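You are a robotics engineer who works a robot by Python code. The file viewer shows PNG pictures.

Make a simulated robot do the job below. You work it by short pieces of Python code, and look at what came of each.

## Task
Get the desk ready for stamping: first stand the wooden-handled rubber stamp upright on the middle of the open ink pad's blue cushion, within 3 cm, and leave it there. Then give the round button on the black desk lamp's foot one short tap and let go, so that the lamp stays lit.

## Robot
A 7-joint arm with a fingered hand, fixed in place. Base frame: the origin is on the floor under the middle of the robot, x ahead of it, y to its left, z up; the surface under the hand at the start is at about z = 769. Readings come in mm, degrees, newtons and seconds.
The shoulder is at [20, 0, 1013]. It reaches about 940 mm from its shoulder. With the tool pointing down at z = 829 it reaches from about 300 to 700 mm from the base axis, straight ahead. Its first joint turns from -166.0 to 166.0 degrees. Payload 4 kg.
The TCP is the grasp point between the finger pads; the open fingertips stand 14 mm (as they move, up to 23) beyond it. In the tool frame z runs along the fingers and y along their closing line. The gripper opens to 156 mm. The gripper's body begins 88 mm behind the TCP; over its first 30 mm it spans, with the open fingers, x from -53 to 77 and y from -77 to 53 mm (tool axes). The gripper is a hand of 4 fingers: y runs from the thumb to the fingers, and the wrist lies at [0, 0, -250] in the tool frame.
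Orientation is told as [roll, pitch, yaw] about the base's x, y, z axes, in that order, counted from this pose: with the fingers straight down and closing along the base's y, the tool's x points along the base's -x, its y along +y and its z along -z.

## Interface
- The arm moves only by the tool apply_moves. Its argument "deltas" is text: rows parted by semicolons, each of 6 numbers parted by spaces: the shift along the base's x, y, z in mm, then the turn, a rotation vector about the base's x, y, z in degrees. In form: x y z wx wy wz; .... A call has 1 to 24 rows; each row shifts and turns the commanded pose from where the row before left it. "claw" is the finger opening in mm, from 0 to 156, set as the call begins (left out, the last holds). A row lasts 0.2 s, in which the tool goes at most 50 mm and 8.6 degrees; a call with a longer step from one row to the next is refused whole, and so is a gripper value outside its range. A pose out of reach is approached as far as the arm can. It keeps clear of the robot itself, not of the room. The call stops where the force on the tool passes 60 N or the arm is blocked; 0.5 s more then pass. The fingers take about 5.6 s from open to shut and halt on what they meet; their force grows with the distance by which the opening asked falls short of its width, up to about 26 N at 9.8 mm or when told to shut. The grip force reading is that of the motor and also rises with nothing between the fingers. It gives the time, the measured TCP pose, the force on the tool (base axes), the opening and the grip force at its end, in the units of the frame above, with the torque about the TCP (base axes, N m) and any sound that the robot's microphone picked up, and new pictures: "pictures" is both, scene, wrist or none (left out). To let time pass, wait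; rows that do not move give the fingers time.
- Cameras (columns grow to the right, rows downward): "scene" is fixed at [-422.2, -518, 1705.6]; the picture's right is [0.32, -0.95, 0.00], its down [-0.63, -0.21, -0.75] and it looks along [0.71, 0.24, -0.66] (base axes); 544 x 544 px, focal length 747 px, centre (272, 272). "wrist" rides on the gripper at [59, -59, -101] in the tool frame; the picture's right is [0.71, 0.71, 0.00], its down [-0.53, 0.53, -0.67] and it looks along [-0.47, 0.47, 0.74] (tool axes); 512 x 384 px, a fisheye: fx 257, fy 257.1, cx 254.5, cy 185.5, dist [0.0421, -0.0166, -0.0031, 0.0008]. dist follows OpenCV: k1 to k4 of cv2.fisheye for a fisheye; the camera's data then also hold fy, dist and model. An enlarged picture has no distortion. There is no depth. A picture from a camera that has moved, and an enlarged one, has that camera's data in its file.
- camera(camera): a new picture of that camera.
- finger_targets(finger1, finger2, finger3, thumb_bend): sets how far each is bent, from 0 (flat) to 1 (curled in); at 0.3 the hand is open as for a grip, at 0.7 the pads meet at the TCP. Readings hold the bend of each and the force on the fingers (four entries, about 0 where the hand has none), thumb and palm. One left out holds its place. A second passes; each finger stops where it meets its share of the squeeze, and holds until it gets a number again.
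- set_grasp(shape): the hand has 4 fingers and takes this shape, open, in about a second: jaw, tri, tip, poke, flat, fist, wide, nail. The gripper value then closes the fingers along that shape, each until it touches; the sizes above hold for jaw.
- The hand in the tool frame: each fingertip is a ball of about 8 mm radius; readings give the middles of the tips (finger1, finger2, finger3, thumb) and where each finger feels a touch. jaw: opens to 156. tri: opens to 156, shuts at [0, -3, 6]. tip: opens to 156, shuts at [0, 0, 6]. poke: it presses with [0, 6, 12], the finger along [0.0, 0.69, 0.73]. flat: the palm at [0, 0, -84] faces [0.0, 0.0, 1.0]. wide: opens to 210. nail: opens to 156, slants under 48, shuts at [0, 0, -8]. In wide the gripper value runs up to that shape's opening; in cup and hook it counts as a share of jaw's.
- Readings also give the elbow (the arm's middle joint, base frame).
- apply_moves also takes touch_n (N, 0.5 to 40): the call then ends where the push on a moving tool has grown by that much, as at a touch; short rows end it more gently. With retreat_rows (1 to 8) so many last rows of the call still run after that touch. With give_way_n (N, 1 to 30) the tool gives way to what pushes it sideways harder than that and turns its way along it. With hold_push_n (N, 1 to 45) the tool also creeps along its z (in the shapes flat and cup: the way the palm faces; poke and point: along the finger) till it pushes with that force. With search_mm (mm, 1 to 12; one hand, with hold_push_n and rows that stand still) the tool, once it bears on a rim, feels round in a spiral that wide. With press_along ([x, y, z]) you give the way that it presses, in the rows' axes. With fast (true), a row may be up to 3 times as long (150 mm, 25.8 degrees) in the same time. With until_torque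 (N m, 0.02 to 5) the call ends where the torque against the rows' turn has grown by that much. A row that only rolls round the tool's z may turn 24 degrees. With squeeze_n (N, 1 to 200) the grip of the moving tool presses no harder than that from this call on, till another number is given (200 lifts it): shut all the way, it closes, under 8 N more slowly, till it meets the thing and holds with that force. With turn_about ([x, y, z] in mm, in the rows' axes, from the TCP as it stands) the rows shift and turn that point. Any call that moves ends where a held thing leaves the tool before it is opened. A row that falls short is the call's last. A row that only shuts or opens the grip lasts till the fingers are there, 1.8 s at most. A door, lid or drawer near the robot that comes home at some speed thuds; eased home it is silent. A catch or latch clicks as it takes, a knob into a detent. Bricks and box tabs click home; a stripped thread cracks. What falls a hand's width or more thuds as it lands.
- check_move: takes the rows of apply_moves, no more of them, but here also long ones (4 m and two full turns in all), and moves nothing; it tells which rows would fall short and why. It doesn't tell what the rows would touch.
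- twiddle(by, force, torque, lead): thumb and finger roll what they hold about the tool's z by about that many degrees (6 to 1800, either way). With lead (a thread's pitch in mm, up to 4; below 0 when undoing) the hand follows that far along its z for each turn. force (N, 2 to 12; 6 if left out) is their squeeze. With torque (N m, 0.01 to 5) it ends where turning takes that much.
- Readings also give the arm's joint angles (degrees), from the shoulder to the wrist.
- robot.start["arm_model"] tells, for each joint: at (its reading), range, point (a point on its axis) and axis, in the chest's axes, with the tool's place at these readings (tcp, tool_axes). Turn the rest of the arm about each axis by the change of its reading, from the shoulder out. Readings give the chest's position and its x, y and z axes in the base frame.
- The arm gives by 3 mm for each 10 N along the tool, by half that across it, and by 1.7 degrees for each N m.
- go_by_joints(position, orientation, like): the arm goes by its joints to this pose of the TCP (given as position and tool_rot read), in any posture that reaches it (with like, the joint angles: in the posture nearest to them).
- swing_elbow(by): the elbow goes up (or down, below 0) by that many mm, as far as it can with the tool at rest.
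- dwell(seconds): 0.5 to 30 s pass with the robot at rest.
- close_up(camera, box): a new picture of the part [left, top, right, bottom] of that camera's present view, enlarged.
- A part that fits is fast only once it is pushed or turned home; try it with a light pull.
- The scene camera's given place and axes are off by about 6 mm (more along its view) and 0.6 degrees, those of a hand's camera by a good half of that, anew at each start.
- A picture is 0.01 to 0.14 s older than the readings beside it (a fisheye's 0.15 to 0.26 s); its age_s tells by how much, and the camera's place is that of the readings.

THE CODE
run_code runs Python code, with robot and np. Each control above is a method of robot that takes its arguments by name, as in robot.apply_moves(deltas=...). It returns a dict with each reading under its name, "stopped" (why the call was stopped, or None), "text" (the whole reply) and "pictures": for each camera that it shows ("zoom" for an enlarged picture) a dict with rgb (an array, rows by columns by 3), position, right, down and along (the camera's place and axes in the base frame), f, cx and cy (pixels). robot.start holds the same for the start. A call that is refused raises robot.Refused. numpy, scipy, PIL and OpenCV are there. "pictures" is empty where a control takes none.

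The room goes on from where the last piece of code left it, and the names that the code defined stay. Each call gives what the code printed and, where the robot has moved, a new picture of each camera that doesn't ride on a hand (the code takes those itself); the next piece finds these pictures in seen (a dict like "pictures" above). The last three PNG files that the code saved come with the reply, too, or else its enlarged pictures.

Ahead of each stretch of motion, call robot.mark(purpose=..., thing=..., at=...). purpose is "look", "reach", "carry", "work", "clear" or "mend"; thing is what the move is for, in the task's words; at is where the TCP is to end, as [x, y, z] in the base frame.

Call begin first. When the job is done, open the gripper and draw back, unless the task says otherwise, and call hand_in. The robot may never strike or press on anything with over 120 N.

Request:
begin()

```text
The code runs in /workdir/runs/start0.
clock: 0.0
position: [421.2, -239.0, 1038.2]
tool_rot: [0.1, 0.0, 0.0]
force: [0.1, -0.1, 0.1]
wrist_torque: [0.02, 0.02, -0.01]
gripper_width: 155.9
finger_force: 0.2
shape: jaw
bend: [0.3, 0.3, 0.3, 0.3]
finger forces: [0.0, 0.1, 0.0, 0.1, 0.1, 0.1]
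fingertips: [[85.7, 0.2, 6.2], [0.1, 86.2, 7.1], [-86.5, -0.1, 5.6], [0.4, -85.9, 6.2]]
joint angles: [-28.4, 36.2, -85.7, 89.9, -143.9, -87.5, 31.9]
elbow: [208.5, 60.5, 1274.0]
chest position: [0.6, 0.2, 1013.7]
chest axes: [[1.0, 0.0002, 0.0], [-0.0002, 1.0, 0.0], [0.0, 0.0, 1.0]]
at 0 s; pictures: scene
```

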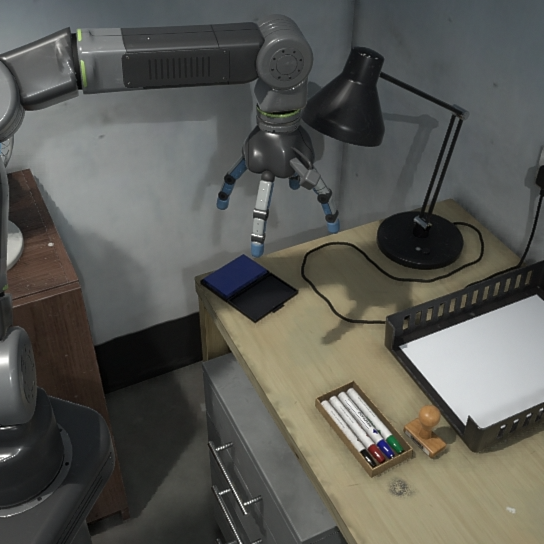

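```python
from PIL import Image
print(robot.start.keys())
print(robot.start['arm_model'])
print({k:v for k,v in robot.start['pictures']['scene'].items() if k!='rgb'})
def save(p,n): Image.fromarray(p['rgb']).save(n)
z1=robot.close_up(camera='scene',box=[380,385,470,475]); print(z1['text'])
z2=robot.close_up(camera='scene',box=[190,235,310,355])
z3=robot.close_up(camera='scene',box=[370,190,470,290])
for i,z in enumerate([z1,z2,z3]):
    save(z['pictures']['zoom'],f'z{i}.png'); print({k:v for k,v in z['pictures']['zoom'].items() if k!='rgb'}, z['pictures']['zoom']['rgb'].shape)
```

```text
dict_keys(['stopped', 'text', 'clock', 'position', 'tool_rot', 'force', 'wrist_torque', 'gripper_width', 'finger_force', 'shape', 'bend', 'finger forces', 'fingertips', 'joint angles', 'elbow', 'chest position', 'chest axes', 'pictures', 'arm_model'])
{'at': [-28.36, 36.19, -85.7, 89.91, -143.89, -87.51, 31.87], 'range': [[-164.0, 164.0], [-84.0, 118.0], [-147.0, 147.0], [2.0, 147.0], [-164.0, 164.0], [-115.0, 55.0], [-172.0, 172.0]], 'point': [[20.0, 0.0, -164.7], [20.0, 0.0, 0.0], [70.8, 27.4, 78.8], [208.9, 59.7, 261.2], [289.7, -28.7, 286.2], [420.5, -238.8, 275.6], [420.5, -238.8, 205.6]], 'axis': [[0.0, 0.0, -1.0], [-0.4751, 0.8799, 0.0], [0.5196, 0.2805, 0.8071], [0.6725, 0.4484, -0.5888], [0.5278, -0.8483, -0.0431], [-0.849, -0.5283, -0.0001], [0.0002, -0.0003, -1.0]], 'slides': [False, False, False, False, False, False, False], 'tcp': [420.6, -238.9, 25.2], 'tool_axes': [[-1.0, -0.0004, -0.0002], [-0.0004, 1.0, -0.0003], [0.0002, -0.0003, -1.0]]}
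{'position': array([-422.2, -518. , 1705.6]), 'right': array([ 0.3192, -0.9477,  0.    ]), 'down': array([-0.6256, -0.2107, -0.7511]), 'along': array([ 0.7118,  0.2398, -0.6602]), 'f': 747.3, 'cx': 272.0, 'cy': 272.0, 'age_s': 0.029}
6.04 times; it has an f, cx and cy of its own
{'position': array([-422.2, -518. , 1705.6]), 'right': array([ 0.3192, -0.9477,  0.    ]), 'down': array([-0.6256, -0.2107, -0.7511]), 'along': array([ 0.7118,  0.2398, -0.6602]), 'f': 4517.1, 'cx': -652.8, 'cy': -683.0, 'age_s': 0.029} (544, 544, 3)
{'position': array([-422.2, -518. , 1705.6]), 'right': array([ 0.3192, -0.9477,  0.    ]), 'down': array([-0.6256, -0.2107, -0.7511]), 'along': array([ 0.7118,  0.2398, -0.6602]), 'f': 3387.8, 'cx': 371.7, 'cy': 167.7, 'age_s': 0.029} (544, 544, 3)
{'position': array([-422.2, -518. , 1705.6]), 'right': array([ 0.3192, -0.9477,  0.    ]), 'down': array([-0.6256, -0.2107, -0.7511]), 'along': array([ 0.7118,  0.2398, -0.6602]), 'f': 4065.4, 'cx': -533.1, 'cy': 446.1, 'age_s': 0.029} (544, 544, 3)
at 0 s; pictures: z0.png, z1.png, z2.png
```

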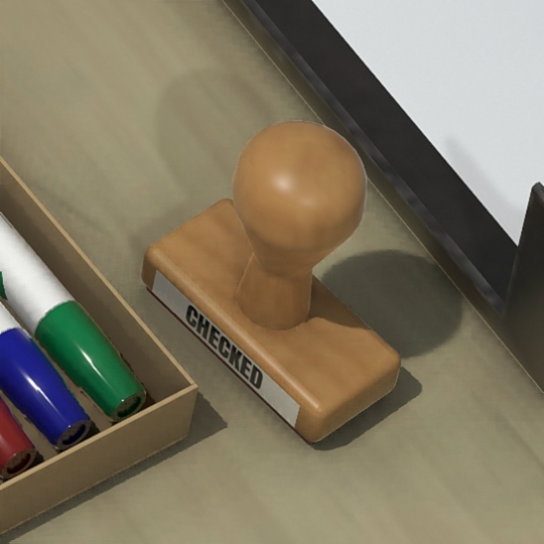

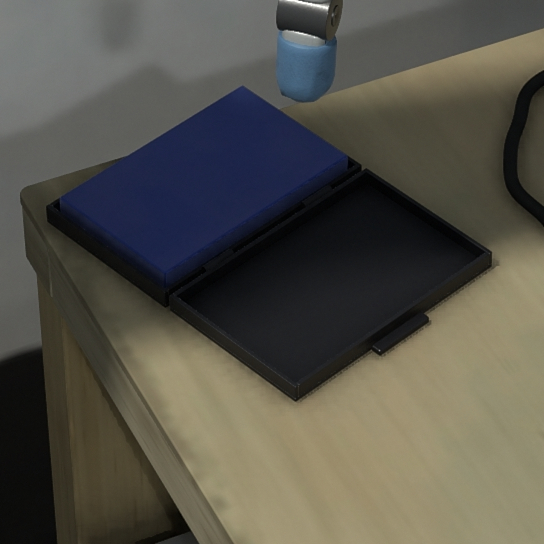

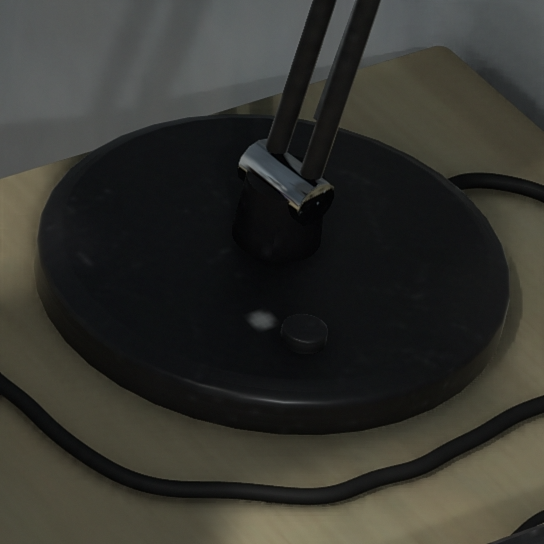

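```python
import cv2
Z1,Z2,Z3=[z['pictures']['zoom'] for z in (z1,z2,z3)]
S=robot.start['pictures']['scene']
def ray(p,u,v):
    if 'dist' in p and p.get('dist') is not None:
        K=np.array([[p['f'],0,p['cx']],[0,p.get('fy',p['f']),p['cy']],[0,0,1.]])
        x,y=cv2.fisheye.undistortPoints(np.array([[[u,v]]],float),K,np.array(p['dist'],float))[0,0]
    else:
        x,y=(u-p['cx'])/p['f'],(v-p['cy'])/p['f']
    d=np.array(p['along'])+x*np.array(p['right'])+y*np.array(p['down'])
    return np.array(p['position'],float),d/np.linalg.norm(d)
def onz(p,u,v,z):
    o,d=ray(p,u,v); return o+d*(z-o[2])/d[2]
def proj(p,X):
    X=np.array(X,float)-p['position']
    c=np.array([X@p['right'],X@p['down'],X@p['along']])
    if p.get('dist') is not None:
        K=np.array([[p['f'],0,p['cx']],[0,p.get('fy',p['f']),p['cy']],[0,0,1.]])
        return cv2.fisheye.projectPoints(c.reshape(1,1,3),np.zeros(3),np.zeros(3),K,np.array(p['dist'],float))[0][0,0]
    return np.array([p['cx']+p['f']*c[0]/c[2],p['cy']+p['f']*c[1]/c[2]])
def tri(*rs):
    A=np.zeros((3,3));b=np.zeros(3)
    for o,d in rs:
        M=np.eye(3)-np.outer(d,d);A+=M;b+=M@o
    X=np.linalg.solve(A,b)
    return X,[float(np.linalg.norm(np.cross(X-o,d))) for o,d in rs]
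np.set_printoptions(precision=1,suppress=True)
print('stamp bottom',[onz(Z1,*q,769) for q in [(147,290),(312,446),(397,385)]])
print('stamp top',[onz(Z1,*q,789) for q in [(145,255),(225,200),(400,355),(315,410)]])
print('cushion',[onz(Z2,*q,783) for q in [(61,198),(243,86),(347,157),(165,273)]])
print('lid',[onz(Z2,*q,769) for q in [(296,401),(491,265),(171,310),(48,220)]])
print('button',onz(Z3,304,327,800))
w=robot.camera(camera='wrist'); W0=w['pictures']['wrist']
print({k:v for k,v in W0.items() if k!='rgb'})
Image.fromarray(W0['rgb']).resize((1024,768),Image.LANCZOS).save('w0.png')
Image.fromarray(S['rgb']).resize((1088,1088),Image.LANCZOS).save('s0.png')
```

```text
stamp bottom [array([ 299.7, -487.7,  769. ]), array([ 266.6, -534.9,  769. ]), array([ 291.1, -551.8,  769. ])]
stamp top [array([ 294.6, -485.8,  789. ]), array([ 317.8, -501.6,  789. ]), array([ 284.9, -550.5,  789. ]), array([ 262.4, -533.5,  789. ])]
cushion [array([514.3, -68.6, 783. ]), array([ 604.8, -114.4,  783. ]), array([ 575.6, -171.1,  783. ]), array([ 486. , -125.1,  783. ])]
lid [array([ 448.2, -193.8,  769. ]), array([ 546.4, -242.7,  769. ]), array([ 480.4, -129.3,  769. ]), array([514.2, -62. , 769. ])]
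button [ 707.1 -445.9  800. ]
{'position': array([ 361.1, -299.1, 1139.4]), 'right': array([-0.7,  0.7, -0. ]), 'down': array([0.5, 0.5, 0.7]), 'along': array([ 0.5,  0.5, -0.7]), 'f': 257.0, 'cx': 254.5, 'cy': 185.5, 'fy': 257.1, 'dist': array([ 0., -0., -0.,  0.]), 'model': 'fisheye', 'age_s': 0.242}
at 0 s; pictures: w0.png, s0.png
```

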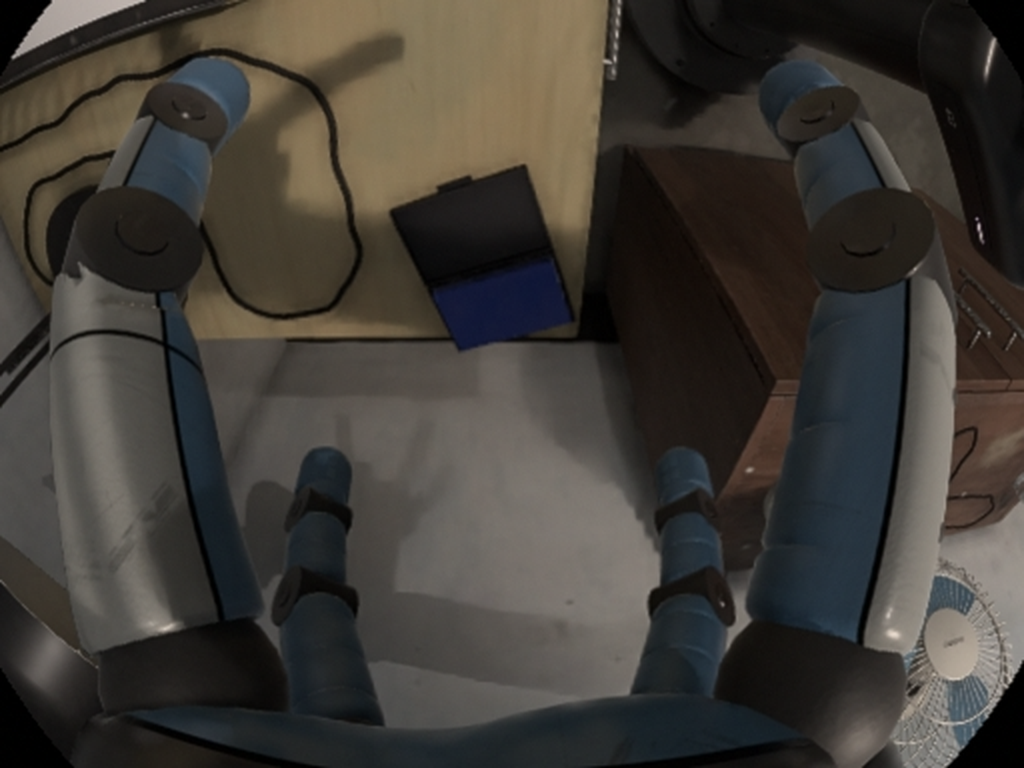

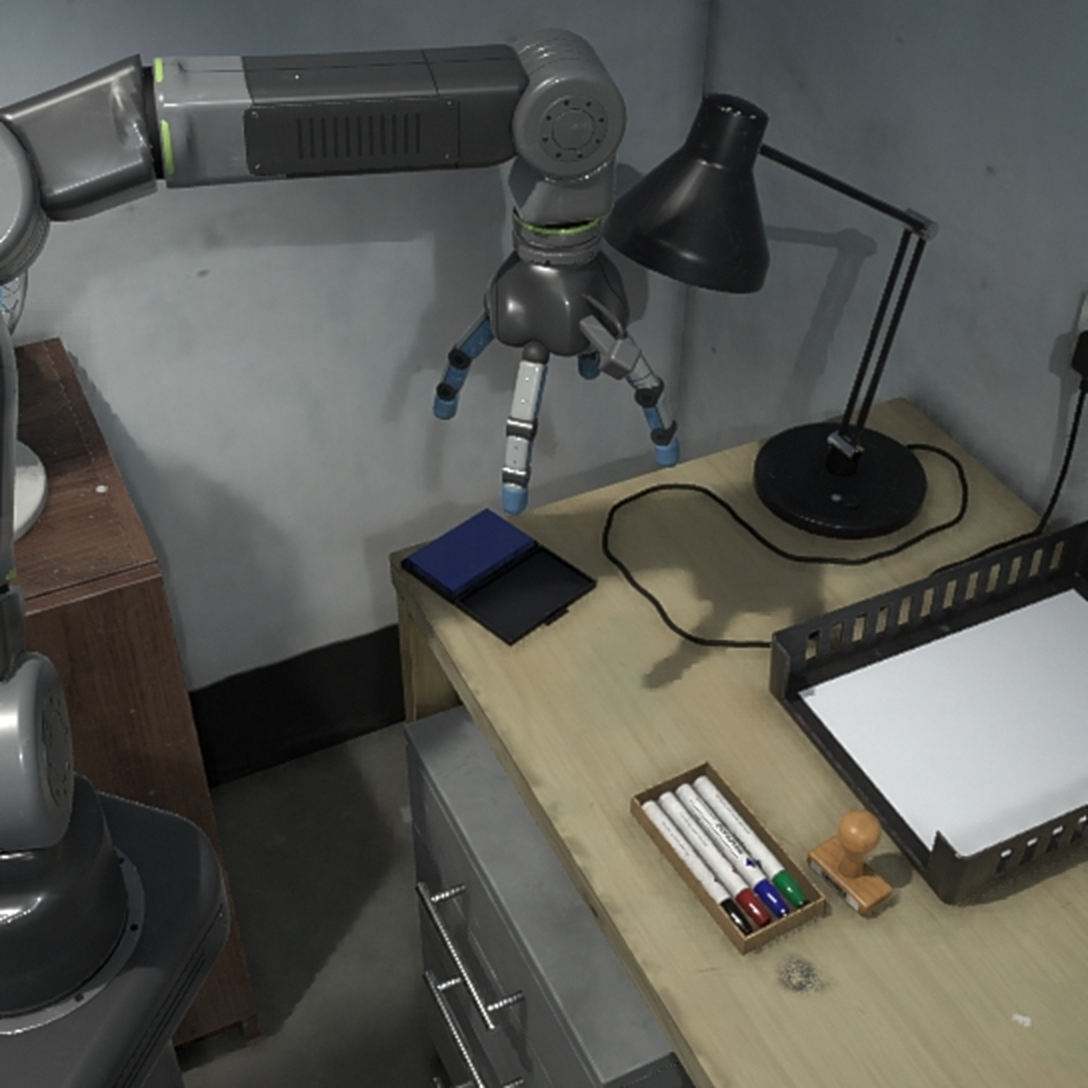

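```python
a=robot.close_up(camera='wrist',box=[180,70,300,190]); WZ0=a['pictures']['zoom']; save(WZ0,'a.png'); print(a['text'],WZ0['rgb'].shape,{k:v for k,v in WZ0.items() if k!='rgb'})
b=robot.close_up(camera='scene',box=[280,30,500,250]); Z4=b['pictures']['zoom']; save(Z4,'b.png')
c=robot.close_up(camera='wrist',box=[0,60,140,220]); WZ1=c['pictures']['zoom']; save(WZ1,'c.png')
```

```text
3.91 times; it has an f, cx and cy of its own (512, 512, 3) {'position': array([ 361.1, -299.1, 1139.4]), 'right': array([-0.7,  0.7, -0. ]), 'down': array([0.5, 0.5, 0.7]), 'along': array([ 0.5,  0.5, -0.7]), 'f': 1005.3, 'cx': 319.7, 'cy': 493.8, 'age_s': 0.242}
at 0 s; pictures: a.png, b.png, c.png
```

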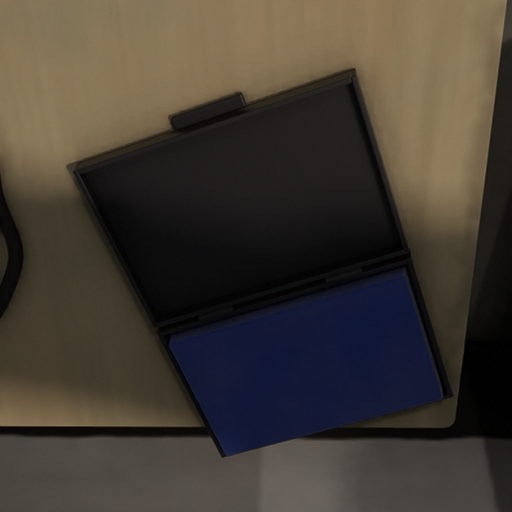

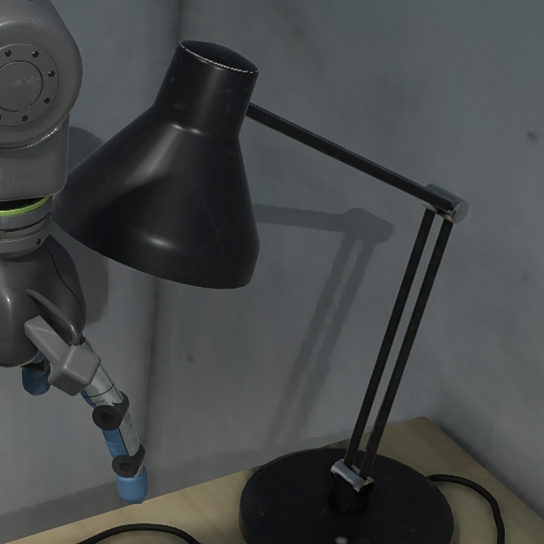

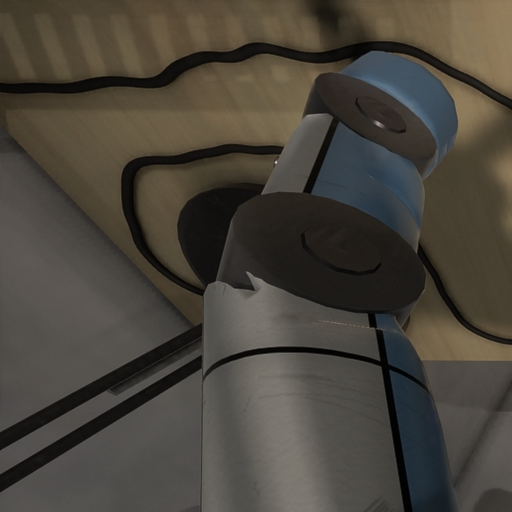

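```python
np.set_printoptions(precision=2,suppress=True)
prs=[((170,343),(347,157)),((404,274),(165,273)),((441,399),(61,198)),((226,456),(243,86)),((74,171),(491,253)),((354,74),(296,388))]
for w_,s_ in prs: print(tri(ray(WZ0,*w_),ray(Z2,*s_)))
print('desk corner',tri(ray(WZ0,455,425),ray(Z2,21,190)))
# stamp
for zt in (785,787,789,791):
    P=np.array([onz(Z1,*q,zt) for q in [(143,255),(226,197),(402,355),(315,412)]]);print(zt,P.mean(0),P[3],onz(Z1,312,446,769))
for z in range(815,850,5): print(z,onz(Z1,300,187,z))
o,d=ray(Z1,300,187); X=onz(Z1,300,187,830); print('knob dia',134/Z1['f']*((X-o)@Z1['along']))
print('tray',[onz(S,u/2,v/2,769) for u,v in [(775,697),(945,903),(1088,850)]])
print('markers',[onz(S,u/2,v/2,785) for u,v in [(632,797),(708,764),(825,898),(745,942)]])
print('lamp base',[onz(Z3,*q,790) for q in [(38,250),(510,280),(275,115),(280,402)]])
```

```text
(array([ 568.71, -176.34,  788.72]), [2.948231295106595, 2.948231295106492])
(array([ 479.67, -130.82,  787.74]), [3.390874758649326, 3.390874758649392])
(array([511.05, -72.16, 784.  ]), [2.8223054657237645, 2.822305465723815])
(array([ 602.22, -117.49,  783.73]), [2.572922741426176, 2.5729227414262024])
(array([ 535.75, -248.45,  786.58]), [2.7378392870445483, 2.737839287044584])
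(array([ 440.45, -199.84,  784.03]), [3.0796997923646723, 3.0796997923646776])
desk corner (array([520.66, -49.59, 773.62]), [2.903520102784293, 2.9035201027842525])
785 [ 293.13 -517.88  785.  ] [ 264.78 -533.66  785.  ] [ 266.63 -534.88  769.  ]
787 [ 291.58 -517.88  787.  ] [ 263.29 -533.62  787.  ] [ 266.63 -534.88  769.  ]
789 [ 290.02 -517.88  789.  ] [ 261.8  -533.59  789.  ] [ 266.63 -534.88  769.  ]
791 [ 288.47 -517.88  791.  ] [ 260.31 -533.55  791.  ] [ 266.63 -534.88  769.  ]
815 [ 306.6  -518.75  815.  ]
820 [ 302.51 -518.75  820.  ]
825 [ 298.42 -518.75  825.  ]
830 [ 294.32 -518.74  830.  ]
835 [ 290.23 -518.74  835.  ]
840 [ 286.14 -518.73  840.  ]
845 [ 282.05 -518.73  845.  ]
knob dia 32.273053670624485
tray [array([ 463.58, -426.82,  769.  ]), array([ 298.87, -590.51,  769.  ]), array([ 383.13, -688.62,  769.  ])]
markers [array([ 308.22, -344.56,  785.  ]), array([ 359.82, -392.83,  785.  ]), array([ 262.83, -505.13,  785.  ]), array([ 207.22, -457.81,  785.  ])]
lamp base [array([ 732.36, -346.56,  790.  ]), array([ 769.38, -510.37,  790.  ]), array([ 840.63, -413.18,  790.  ]), array([ 676.47, -444.22,  790.  ])]
at 0 s; pictures: none, as the robot has not moved
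```

```python
def plane(p,a,b):
    o,d1=ray(p,*a);_,d2=ray(p,*b);n=np.cross(d1,d2);return o,n/np.linalg.norm(n)
def hit(r,pl):
    o,d=r;q,n=pl;return o+d*((q-o)@n)/(d@n)
pl=plane(WZ1,(0,461),(200,348))
print('rod low',hit(ray(Z4,357,470),pl),'rod top',hit(ray(Z4,440,208),pl))
for z in (820,830,840): print(z,onz(Z3,252,160,z),onz(Z3,318,200,z))
A=onz(Z3,252,160,830);B=onz(Z3,318,200,830);n=(B-A)/np.linalg.norm(B-A);print(n)
lp=((A+B)/2,n)
for nm,q in dict(elbow=(446,203),headjoint=(248,110),top=(219,56),rimc=(155,240),rimL=(55,210),rimR=(255,275)).items(): print(nm,hit(ray(Z4,*q),lp))
d=robot.close_up(camera='scene',box=[400,205,450,262]); Z5=d['pictures']['zoom']
Image.fromarray(np.clip(255*(Z5['rgb']/255.)**0.55,0,255).astype(np.uint8)).save('d.png')
e=robot.close_up(camera='scene',box=[430,85,490,145]); Z6=e['pictures']['zoom']; save(Z6,'e.png')
```

```text
rod low [ 758.62 -429.91  830.43] rod top [ 783.93 -454.64 1050.52]
820 [ 769.8  -413.58  820.  ] [ 754.07 -439.99  820.  ]
830 [ 756.34 -414.76  830.  ] [ 740.78 -440.87  830.  ]
840 [ 742.88 -415.94  840.  ] [ 727.5  -441.75  840.  ]
[-0.51 -0.86  0.  ]
elbow [ 798.2  -457.39 1047.4 ]
headjoint [ 604.73 -342.12 1192.16]
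top [ 578.6  -326.56 1235.76]
rimc [ 541.89 -304.69 1131.02]
rimL [ 470.1  -261.92 1182.1 ]
rimR [ 625.23 -354.34 1068.1 ]
at 0 s; pictures: d.png, e.png
```

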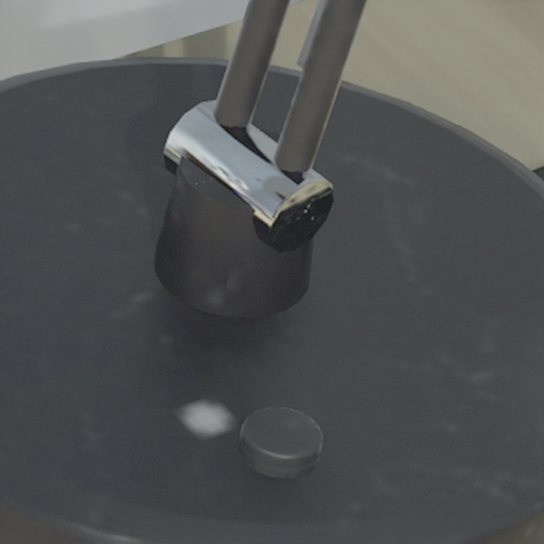

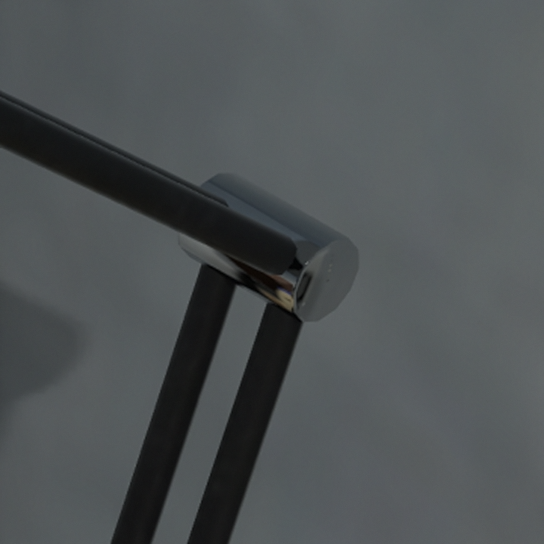

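```python
from scipy.spatial.transform import Rotation as Rot, Slerp
def hdir(p,a,b):
    _,n=plane(p,a,b); d=np.cross(n,[0,0,1]); return np.degrees(np.arctan2(d[1],d[0]))%180
print(hdir(Z5,(168,145),(255,210)),hdir(Z6,(224,173),(342,234)))
for ang in (50,55,60,65):
    n=np.array([np.cos(np.radians(ang)),np.sin(np.radians(ang)),0]);lp=(np.array([757,-429,830.]),n)
    X=hit(ray(Z4,153,238),lp)
    print(ang,'elbow',hit(ray(Z4,446,203),lp),'top',hit(ray(Z4,219,56),lp),'rimc',X,'R',106/Z4['f']*((X-Z4['position'])@Z4['along']))
print('stamp dir',hdir(Z1,(157,272),(299,405)),'pad dir',hdir(Z2,(61,198),(243,86)),hdir(WZ0,(441,399),(226,456)))
print('desk dir',hdir(S,(197,277),(352,543)))
print(robot.check_move(deltas='-129 -279 -130 0 0 -40; 0 0 -75 0 0 0; 0 0 70 0 0 0; 90 290 0 0 0 55; 159 104 0 0 0 42; 0 0 -55 0 0 0')['text'])
```

```text
52.48388109441972 56.10460272957425
50 elbow [ 791.24 -457.73 1051.15] top [ 624.46 -317.79 1214.23] rimc [ 593.57 -291.86 1101.41] R 67.46592747228686
55 elbow [ 797.58 -457.42 1047.73] top [ 603.81 -321.74 1223.93] rimc [ 568.97 -297.34 1116.04] R 65.83219799261842
60 elbow [ 805.54 -457.02 1043.45] top [ 579.33 -326.42 1235.42] rimc [ 540.09 -303.77 1133.22] R 63.914241127291675
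65 elbow [ 815.98 -456.5  1037.81] top [ 549.32 -332.16 1249.51] rimc [ 505.13 -311.55 1154.02] R 61.59217919778636
stamp dir 55.109250773338964 pad dir 153.19165946954604 153.66330713926732
desk dir 43.46137529580383
every row is in reach
fingertips at the last pose, as now bent (base frame): [[494.0, -196.0, 842.0], [468.0, -77.0, 842.0], [587.0, -52.0, 843.0], [613.0, -171.0, 843.0]]
at 0 s; pictures: scene
```

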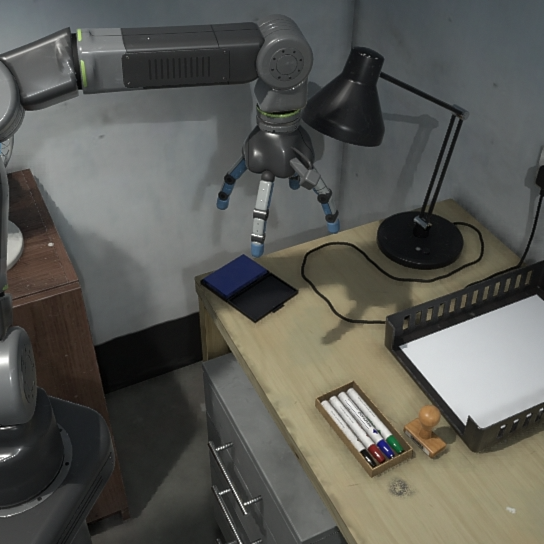

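```python
from scipy.interpolate import CubicSpline
print('wall foot',onz(S,103,392,0),onz(S,200,361,0))
R0=np.diag([-1.,1,-1])
def Rof(rpy): return Rot.from_euler('xyz',rpy,degrees=True)
cmdP=np.array(robot.start['position'],float); cmdR=Rof([0,0,0])
def bez(C,t):
    C=[np.array(c,float) for c in C]
    while len(C)>1: C=[(1-t)*a+t*b for a,b in zip(C[:-1],C[1:])]
    return C[0]
def ease(t): return 0.35*t+0.65*(3*t*t-2*t**3)
def path(ctrl,R1,n,rfun=None):
    C=[cmdP]+list(ctrl); ts=np.linspace(0,1,400); Q=np.array([bez(C,t) for t in ts])
    L=np.r_[0,np.cumsum(np.linalg.norm(np.diff(Q,axis=0),axis=1))]
    sl=Slerp([0,1],Rot.concatenate([cmdR,R1])); out=[]
    for i in range(1,n+1):
        s=min(1,ease(i/n)); out.append((bez(C,np.interp(s*L[-1],L,ts)),sl(float(np.clip(rfun(s) if rfun else s,0,1)))))
    return out
def rows(ps):
    P,R=cmdP,cmdR;o=[]
    for p,r in ps:
        o.append(' '.join(f'{x:.2f}' for x in np.r_[p-P,(r*R.inv()).as_rotvec(degrees=True)]));P,R=p,r
    return '; '.join(o)
def go(ps,**k):
    global cmdP,cmdR
    r=robot.apply_moves(deltas=rows(ps),**k)
    if r['stopped']: cmdP=np.array(r['position'],float); cmdR=Rof(r['tool_rot'])
    else: cmdP,cmdR=ps[-1]
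    print(r['text']); return r
tgt=np.array([292,-518,895.])
ps=path([[330,-380,1020],[292,-518,980],tgt],Rof([0,0,-35]),14)
print(rows(ps))
robot.mark(purpose='reach',thing='wooden-handled rubber stamp',at=[292,-518,833])
r=go(ps,claw=66,pictures='wrist')
W1=robot.camera(camera='wrist')['pictures']['wrist']
Image.fromarray(W1['rgb']).resize((1024,768),Image.LANCZOS).save('w1.png')
u,v=proj(W1,[292,-518,805]);print(u,v)
WZ2=robot.close_up(camera='wrist',box=[int(u-65),max(0,int(v-65)),int(u+65),int(v+65)])['pictures']['zoom'];save(WZ2,'wz2.png')
```

```text
wall foot [755.53 400.07  -0.  ] [957.79 178.24   0.  ]
-6.70 -10.51 -1.40 0.00 0.00 -1.21; -9.77 -15.84 -2.27 0.00 0.00 -1.80; -12.02 -20.42 -3.25 0.00 0.00 -2.30; -13.48 -24.21 -4.37 0.00 0.00 -2.70; -14.20 -27.15 -5.68 0.00 0.00 -3.00; -14.24 -29.14 -7.22 0.00 0.00 -3.20; -13.69 -30.08 -9.02 0.00 0.00 -3.30; -12.61 -29.84 -11.13 0.00 0.00 -3.30; -11.05 -28.23 -13.57 0.00 0.00 -3.20; -9.04 -24.95 -16.27 0.00 0.00 -3.00; -6.60 -19.67 -18.81 0.00 0.00 -2.70; -3.91 -12.51 -19.92 0.00 0.00 -2.30; -1.59 -5.40 -17.83 0.00 0.00 -1.80; -0.29 -1.03 -12.48 0.00 0.00 -1.21
clock: 3.5
position: [290.3, -519.3, 895.5]
tool_rot: [0.1, 0.0, -34.8]
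force: [0.2, -0.5, -0.6]
wrist_torque: [0.03, -0.04, 0.01]
gripper_width: 65.7
finger_force: 0.0
shape: jaw
bend: [0.53, 0.53, 0.53, 0.53]
finger forces: [0.0, 0.0, 0.0, 0.1, 0.0, 0.0]
fingertips: [[40.9, 0.2, 5.8], [-0.6, 40.7, 5.5], [-41.2, -0.2, 5.6], [0.1, -41.0, 7.4]]
joint angles: [25.8, 57.9, -68.6, 72.9, -127.1, -82.0, 35.1]
elbow: [260.0, -151.6, 1178.1]
joints allow a turn about the tool's z of: [140.0, -220.0]
chest position: [0.6, 0.2, 1013.7]
chest axes: [[1.0, 0.0, 0.0], [0.0, 1.0, 0.0], [0.0, 0.0, 1.0]]
253.74342283138154 105.10694695870791
at 3 s; pictures: scene, w1.png, wz2.png
```

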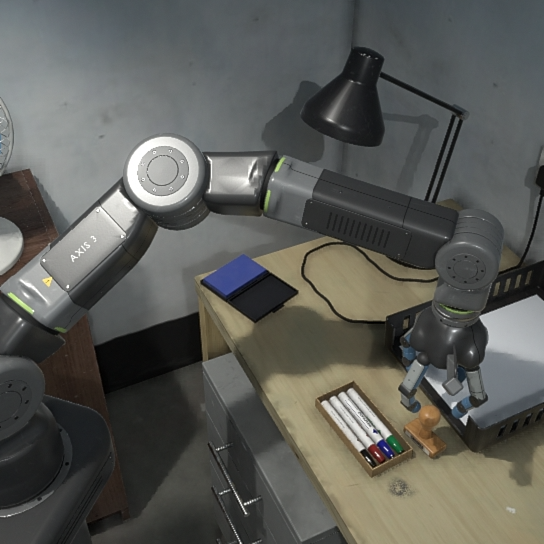

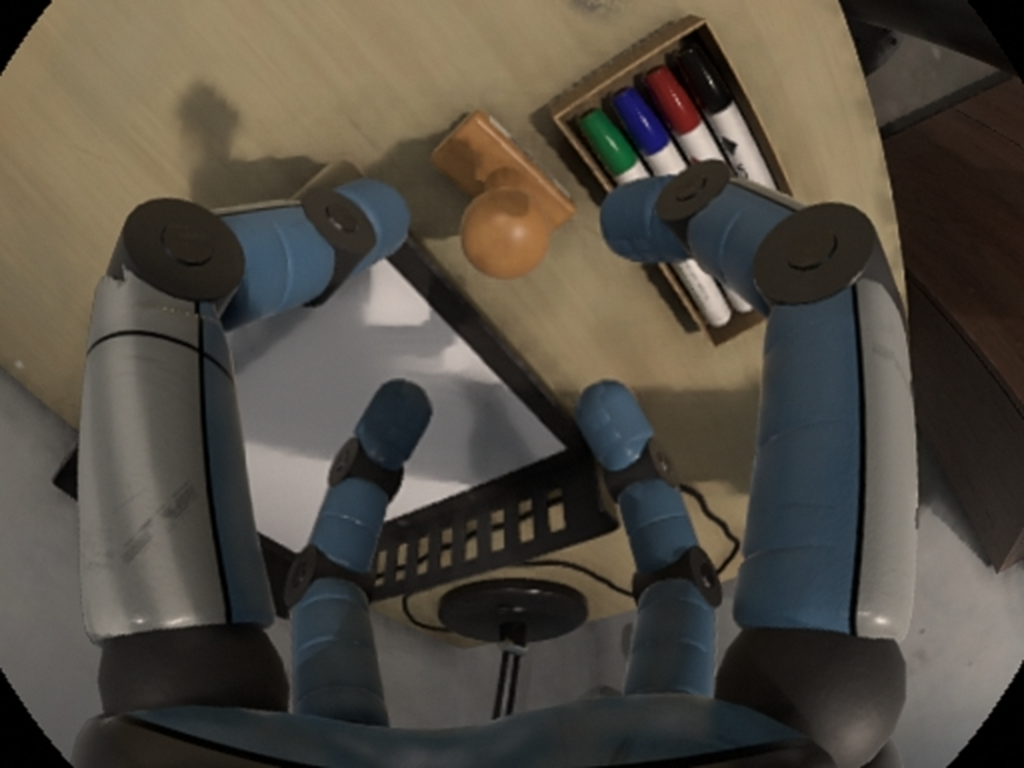

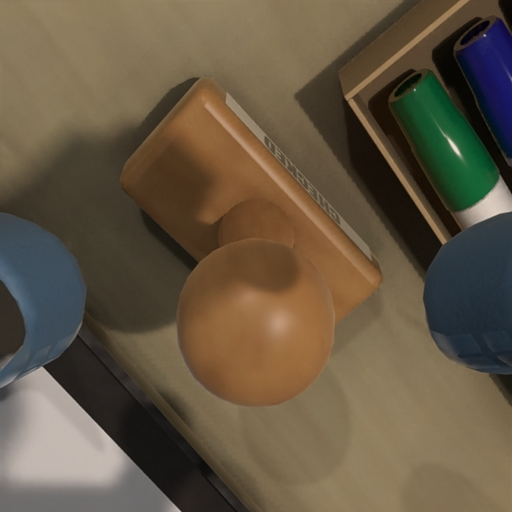

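```python
print(tri(ray(WZ2,256,322),ray(Z1,300,187)))
o,d1=ray(WZ2,177.5,322);_,d2=ray(WZ2,335,322);a=np.arccos(d1@d2)/2;dc=(d1+d2)/np.linalg.norm(d1+d2)
print('by size',o+dc*16.1/np.sin(a))
for z in (783,786,789): 
    P=np.array([onz(WZ2,*q,z) for q in [(120,181),(208,92),(384,280)]]);print(z,(P[0]+P[2])/2,np.linalg.norm(P[0]-P[1]),np.linalg.norm(P[2]-P[1]))
def tips(r):
    M=Rof(r['tool_rot']).as_matrix()@R0
    return np.array(r['position'])+np.array(r['fingertips'])@M.T
Z7=robot.close_up(camera='scene',box=[385,360,490,465])['pictures']['zoom']
im=Z7['rgb'].copy()
for t in tips(r):
    u,v=proj(Z7,t);cv2.circle(im,(int(round(u)),int(round(v))),int(8*Z7['f']/((t-Z7['position'])@Z7['along'])),(255,0,0),1)
Image.fromarray(im).save('a.png')
im=cv2.resize(W1['rgb'],None,fx=2,fy=2,interpolation=cv2.INTER_CUBIC)
for t in tips(r):
    u,v=proj(W1,t)*2+.5;cv2.circle(im,(int(round(u)),int(round(v))),int(16*257/np.linalg.norm(t-W1['position'])),(255,0,0),1)
Image.fromarray(im).save('b.png')
WZ3=robot.close_up(camera='wrist',box=[214,265,300,351])['pictures']['zoom']
Image.fromarray(np.clip(255*(WZ3['rgb']/255.)**0.55,0,255).astype(np.uint8)).save('c.png')
```

```text
(array([ 283.37, -519.39,  843.04]), [0.6985537518333838, 0.6985537518335152])
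by size [ 290.12 -518.87  828.89]
783 [ 289.6  -518.98  783.  ] 28.551182379914046 60.68000675302983
786 [ 288.44 -519.17  786.  ] 28.15055774408728 59.82855670504541
789 [ 287.29 -519.36  789.  ] 27.74993310826061 58.97710665706086
at 3 s; pictures: a.png, b.png, c.png
```

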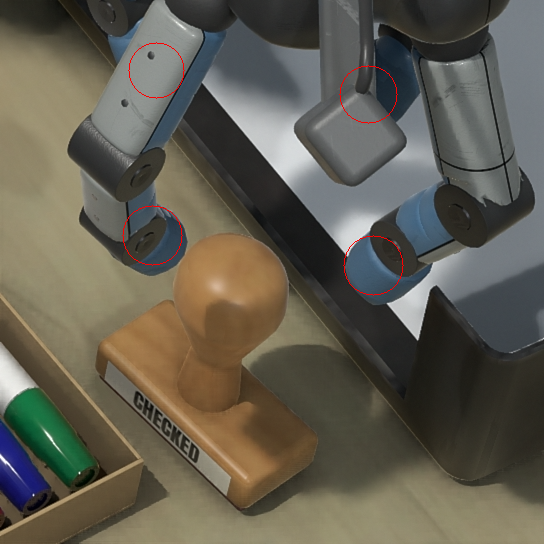

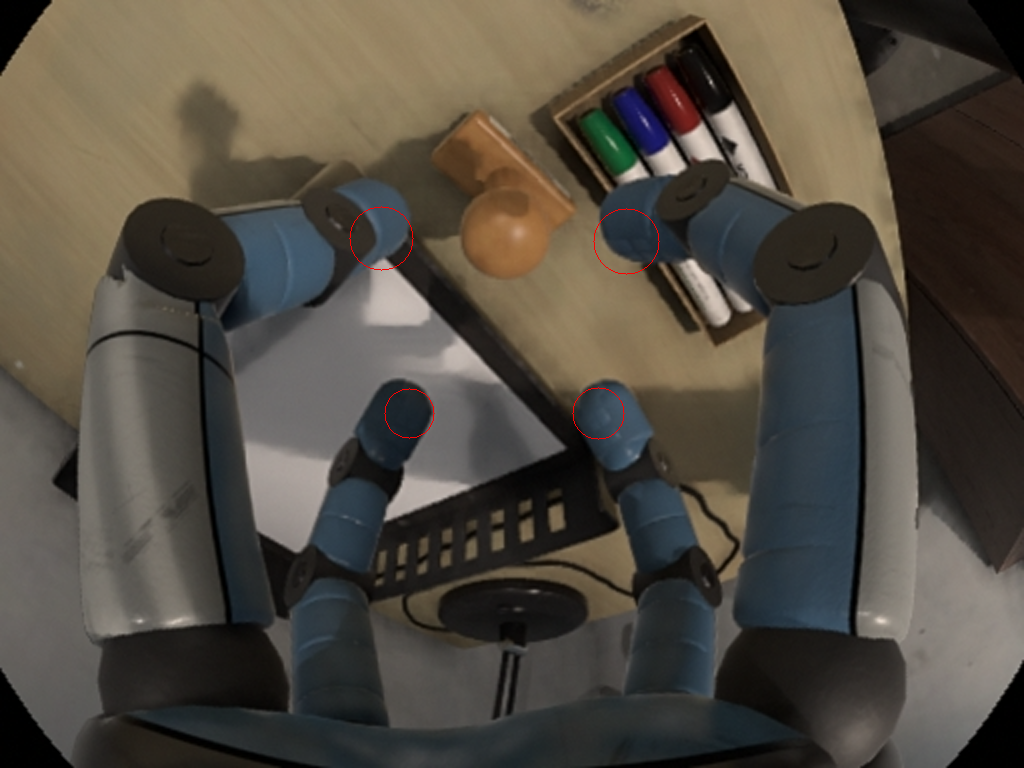

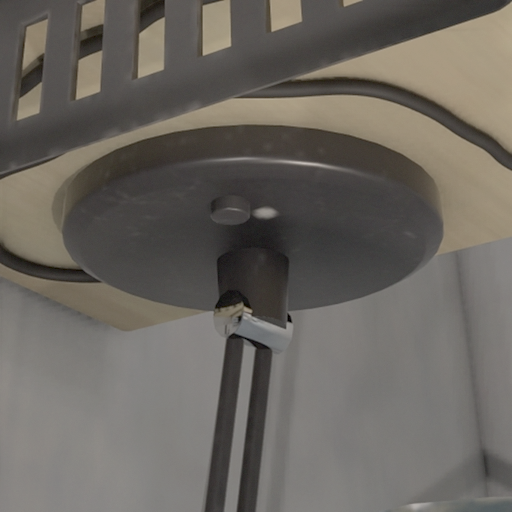

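```python
print('button',tri(ray(WZ3,230,215),ray(Z5,281,433)))
robot.mark(purpose='reach',thing='wooden-handled rubber stamp',at=[289,-519,836])
r=go(path([cmdP+[-1,0,-59.5]],cmdR,5))
r=go([(cmdP,cmdR)],claw=0,squeeze_n=12)
W2=robot.camera(camera='wrist')['pictures']['wrist']
Image.fromarray(W2['rgb']).resize((1024,768),Image.LANCZOS).save('w1.png')
Z8=robot.close_up(camera='scene',box=[375,365,480,470])['pictures']['zoom'];save(Z8,'a.png')
```

```text
button (array([ 715.34, -446.43,  793.21]), [0.9294757576735935, 0.929475757673415])
clock: 4.8
position: [289.5, -516.8, 836.4]
tool_rot: [0.0, 0.0, -35.0]
force: [0.7, -0.1, 0.0]
wrist_torque: [0.0, -0.02, 0.0]
gripper_width: 65.7
finger_force: 0.0
shape: jaw
bend: [0.53, 0.53, 0.53, 0.53]
finger forces: [0.1, 0.0, 0.1, 0.0, 0.1, 0.0]
fingertips: [[40.9, 0.2, 5.8], [-0.6, 40.7, 5.5], [-41.2, -0.2, 5.6], [0.1, -41.0, 7.4]]
joint angles: [25.7, 61.6, -65.7, 76.5, -124.3, -76.1, 33.2]
elbow: [269.0, -157.1, 1154.5]
joints allow a turn about the tool's z of: [140.0, -220.0]
chest position: [0.6, 0.2, 1013.7]
chest axes: [[1.0, 0.0, 0.0], [0.0, 1.0, 0.0], [0.0, 0.0, 1.0]]
clock: 7.2
position: [290.1, -516.5, 836.3]
tool_rot: [0.2, 0.0, -34.9]
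force: [0.2, 0.4, 1.2]
mean force: [-0.12, -0.15, 0.29]
wrist_torque: [0.0, -0.03, -0.03]
gripper_width: 25.9
finger_force: 8.6
shape: jaw
bend: [0.66, 0.62, 0.62, 0.64]
finger forces: [5.2, 7.2, 6.7, 0.1, 6.5, 0.0]
fingertips: [[16.9, 0.4, 4.7], [0.5, 24.3, 6.1], [-25.3, 0.0, 5.8], [-0.2, -17.2, 5.5]]
touch: [[11.0, 1.1, 7.0], [-0.6, 17.7, 7.6], [-19.2, 1.4, 7.0], [-1.2, -12.0, 7.0]]
joint angles: [25.7, 61.6, -65.7, 76.6, -124.2, -76.0, 33.2]
elbow: [271.4, -156.5, 1153.2]
joints allow a turn about the tool's z of: [140.0, -220.0]
chest position: [0.6, 0.2, 1013.7]
chest axes: [[1.0, 0.0, 0.0], [0.0, 1.0, 0.0], [0.0, 0.0, 1.0]]
at 7 s; pictures: scene, w1.png, a.png
```

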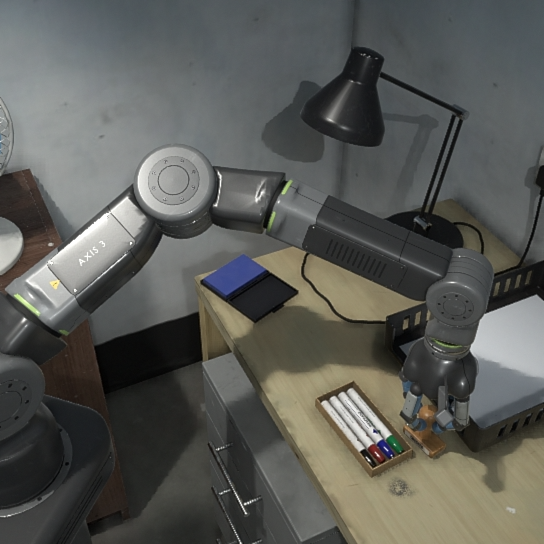

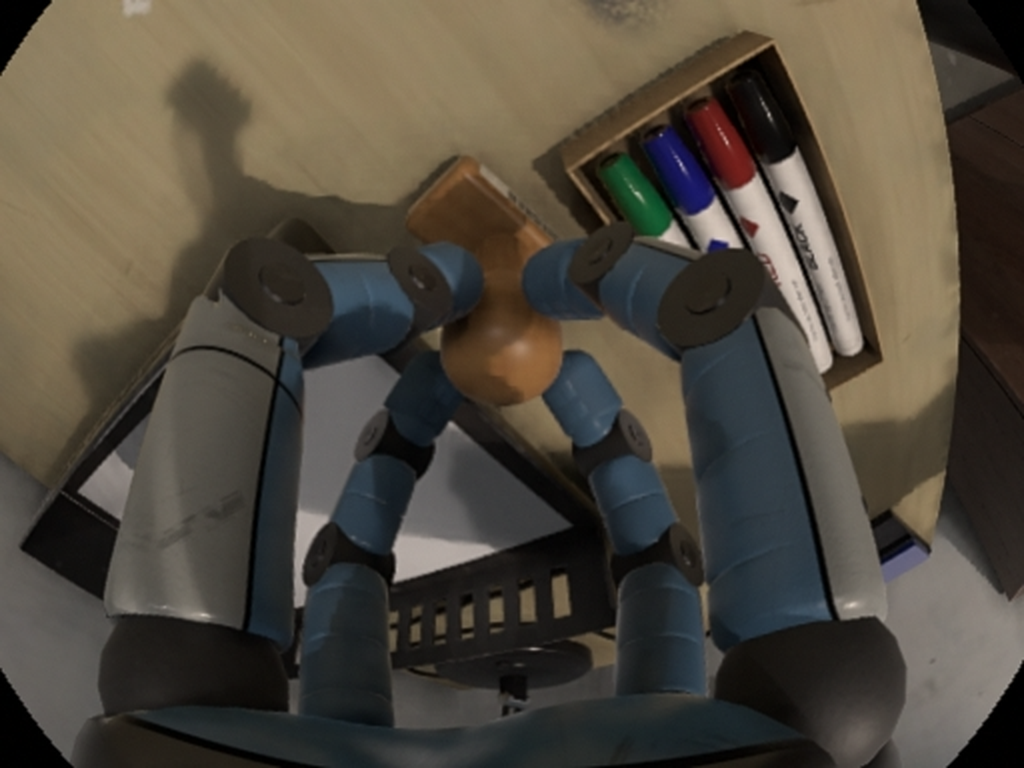

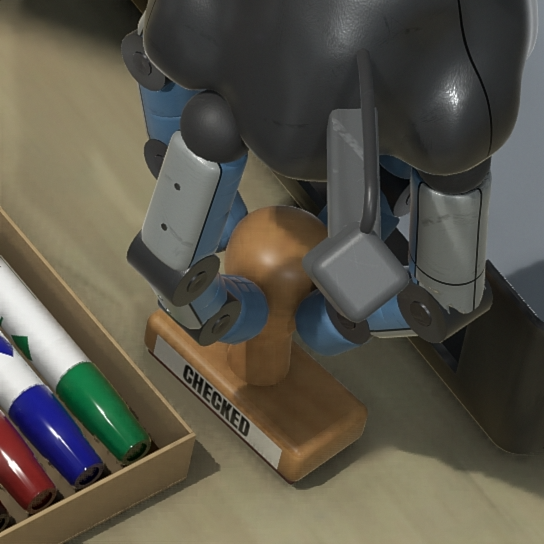

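```python
Z9=robot.close_up(camera='scene',box=[380,385,470,475])['pictures']['zoom']
Image.fromarray(np.hstack([Z1['rgb'],Z9['rgb']])).save('a.png')
WZ4=robot.close_up(camera='wrist',box=[180,70,320,210])['pictures']['zoom'];save(WZ4,'b.png')
print(tri(ray(W2,501/2,346/2),ray(Z8,277,256)))
```

```text
(array([ 303.35, -516.72,  820.4 ]), [0.8357833911475624, 0.8357833911475081])
at 7 s; pictures: a.png, b.png
```

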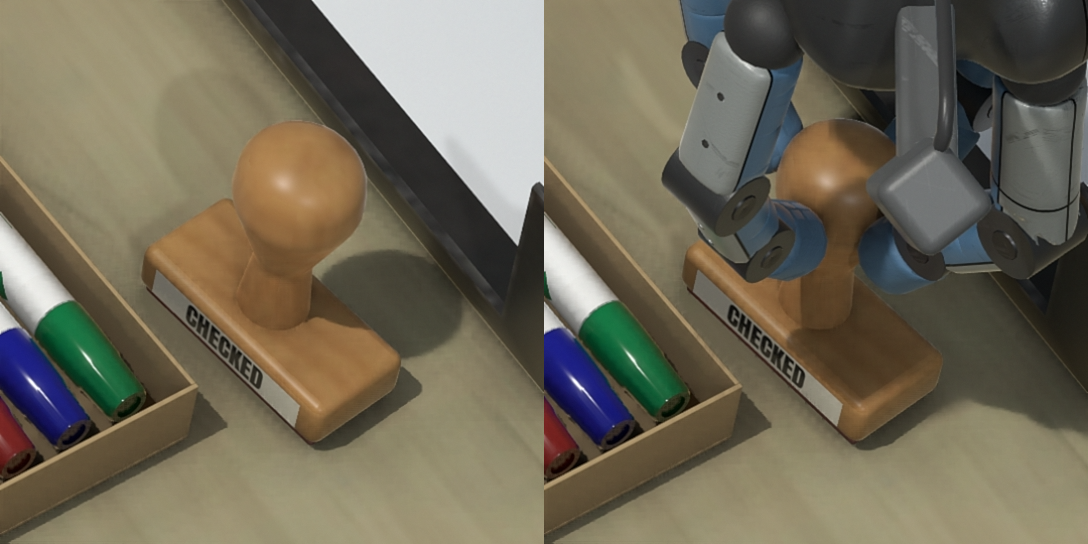

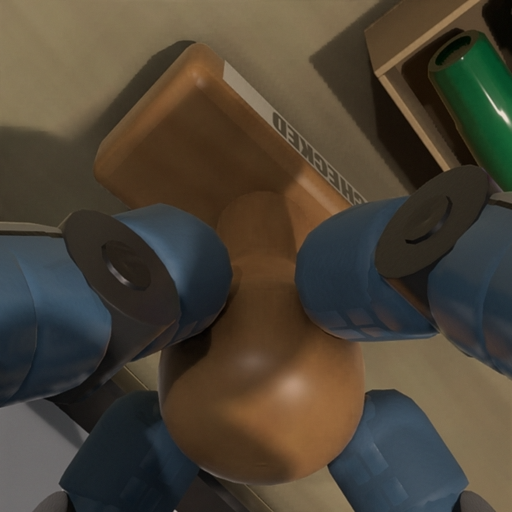

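```python
ps=path([cmdP+[0,0,130],[300,-420,915],[370,-130,905],[480,-122,915],[544,-125,880]],Rof([0,0,63]),20,rfun=lambda s:(s-0.06)/0.92)
for p,q in ps: print(p,q.as_euler('xyz',degrees=True)[2].round(1),np.hypot(p[0]-560,p[1]-300).round())
print(robot.check_move(deltas=rows(ps))['text'])
assert min(np.hypot(p[0]-560,p[1]-300) for p,q in ps)>160
robot.mark(purpose='carry',thing='wooden-handled rubber stamp',at=[544,-125,851])
r=go(ps)
W3=robot.camera(camera='wrist')['pictures']['wrist']
Image.fromarray(W3['rgb']).resize((1024,768),Image.LANCZOS).save('w1.png')
Z10=robot.close_up(camera='scene',box=[180,190,310,320])['pictures']['zoom'];save(Z10,'a.png')
WZ5=robot.close_up(camera='wrist',box=[180,70,320,210])['pictures']['zoom'];save(WZ5,'b.png')
```

```text
[ 291.04 -517.59  847.91] -35.0 861.0
[ 291.32 -515.17  865.04] -35.0 858.0
[ 292.43 -507.21  885.07] -31.6 850.0
[ 295.48 -489.23  902.55] -26.7 832.0
[ 300.81 -463.03  912.86] -21.3 806.0
[ 307.99 -432.78  917.71] -15.3 775.0
[ 316.83 -400.35  919.45] -8.8 741.0
[ 327.3  -366.63  919.39] -2.1 706.0
[ 339.42 -332.33  918.27] 4.8 670.0
[ 353.24 -298.12  916.54] 11.9 633.0
[ 368.82 -264.69  914.48] 18.9 596.0
[ 386.22 -232.81  912.24] 25.8 560.0
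[ 405.48 -203.33  909.88] 32.6 527.0
[ 426.58 -177.23  907.34] 39.0 496.0
[ 449.29 -155.65  904.47] 45.0 469.0
[ 472.93 -139.71  900.98] 50.5 448.0
[ 496.03 -129.97  896.59] 55.3 435.0
[ 516.56 -125.66  891.24] 59.5 428.0
[ 532.82 -124.72  885.37] 62.8 426.0
[ 544. -125.  880.] 63.0 425.0
every row is in reach
fingertips at the last pose, as now bent (base frame): [[536.0, -140.0, 875.0], [522.0, -115.0, 874.0], [555.0, -102.0, 874.0], [559.0, -132.0, 875.0]]
clock: 11.8
position: [542.5, -125.1, 878.8]
tool_rot: [0.1, 0.0, 62.9]
force: [0.3, 0.1, -0.1]
wrist_torque: [0.01, -0.02, 0.03]
gripper_width: 26.0
finger_force: 8.3
shape: jaw
bend: [0.66, 0.62, 0.62, 0.64]
finger forces: [4.6, 7.3, 6.7, 0.0, 7.4, 0.0]
fingertips: [[16.7, 0.0, 6.2], [-0.1, 23.0, 6.0], [-23.8, -0.9, 6.5], [0.6, -16.8, 5.8]]
touch: [[12.1, 1.3, 7.6], [-0.6, 18.0, 7.0], [-18.9, -0.3, 7.4], [-1.7, -12.0, 7.1]]
joint angles: [-25.3, 44.9, -57.5, 87.6, -140.6, -69.6, -11.7]
elbow: [256.1, 76.3, 1232.9]
joints allow a turn about the tool's z of: [200.0, -170.0]
chest position: [0.6, 0.2, 1013.7]
chest axes: [[1.0, 0.0, 0.0], [0.0, 1.0, 0.0], [0.0, 0.0, 1.0]]
at 12 s; pictures: scene, w1.png, a.png, b.png
```

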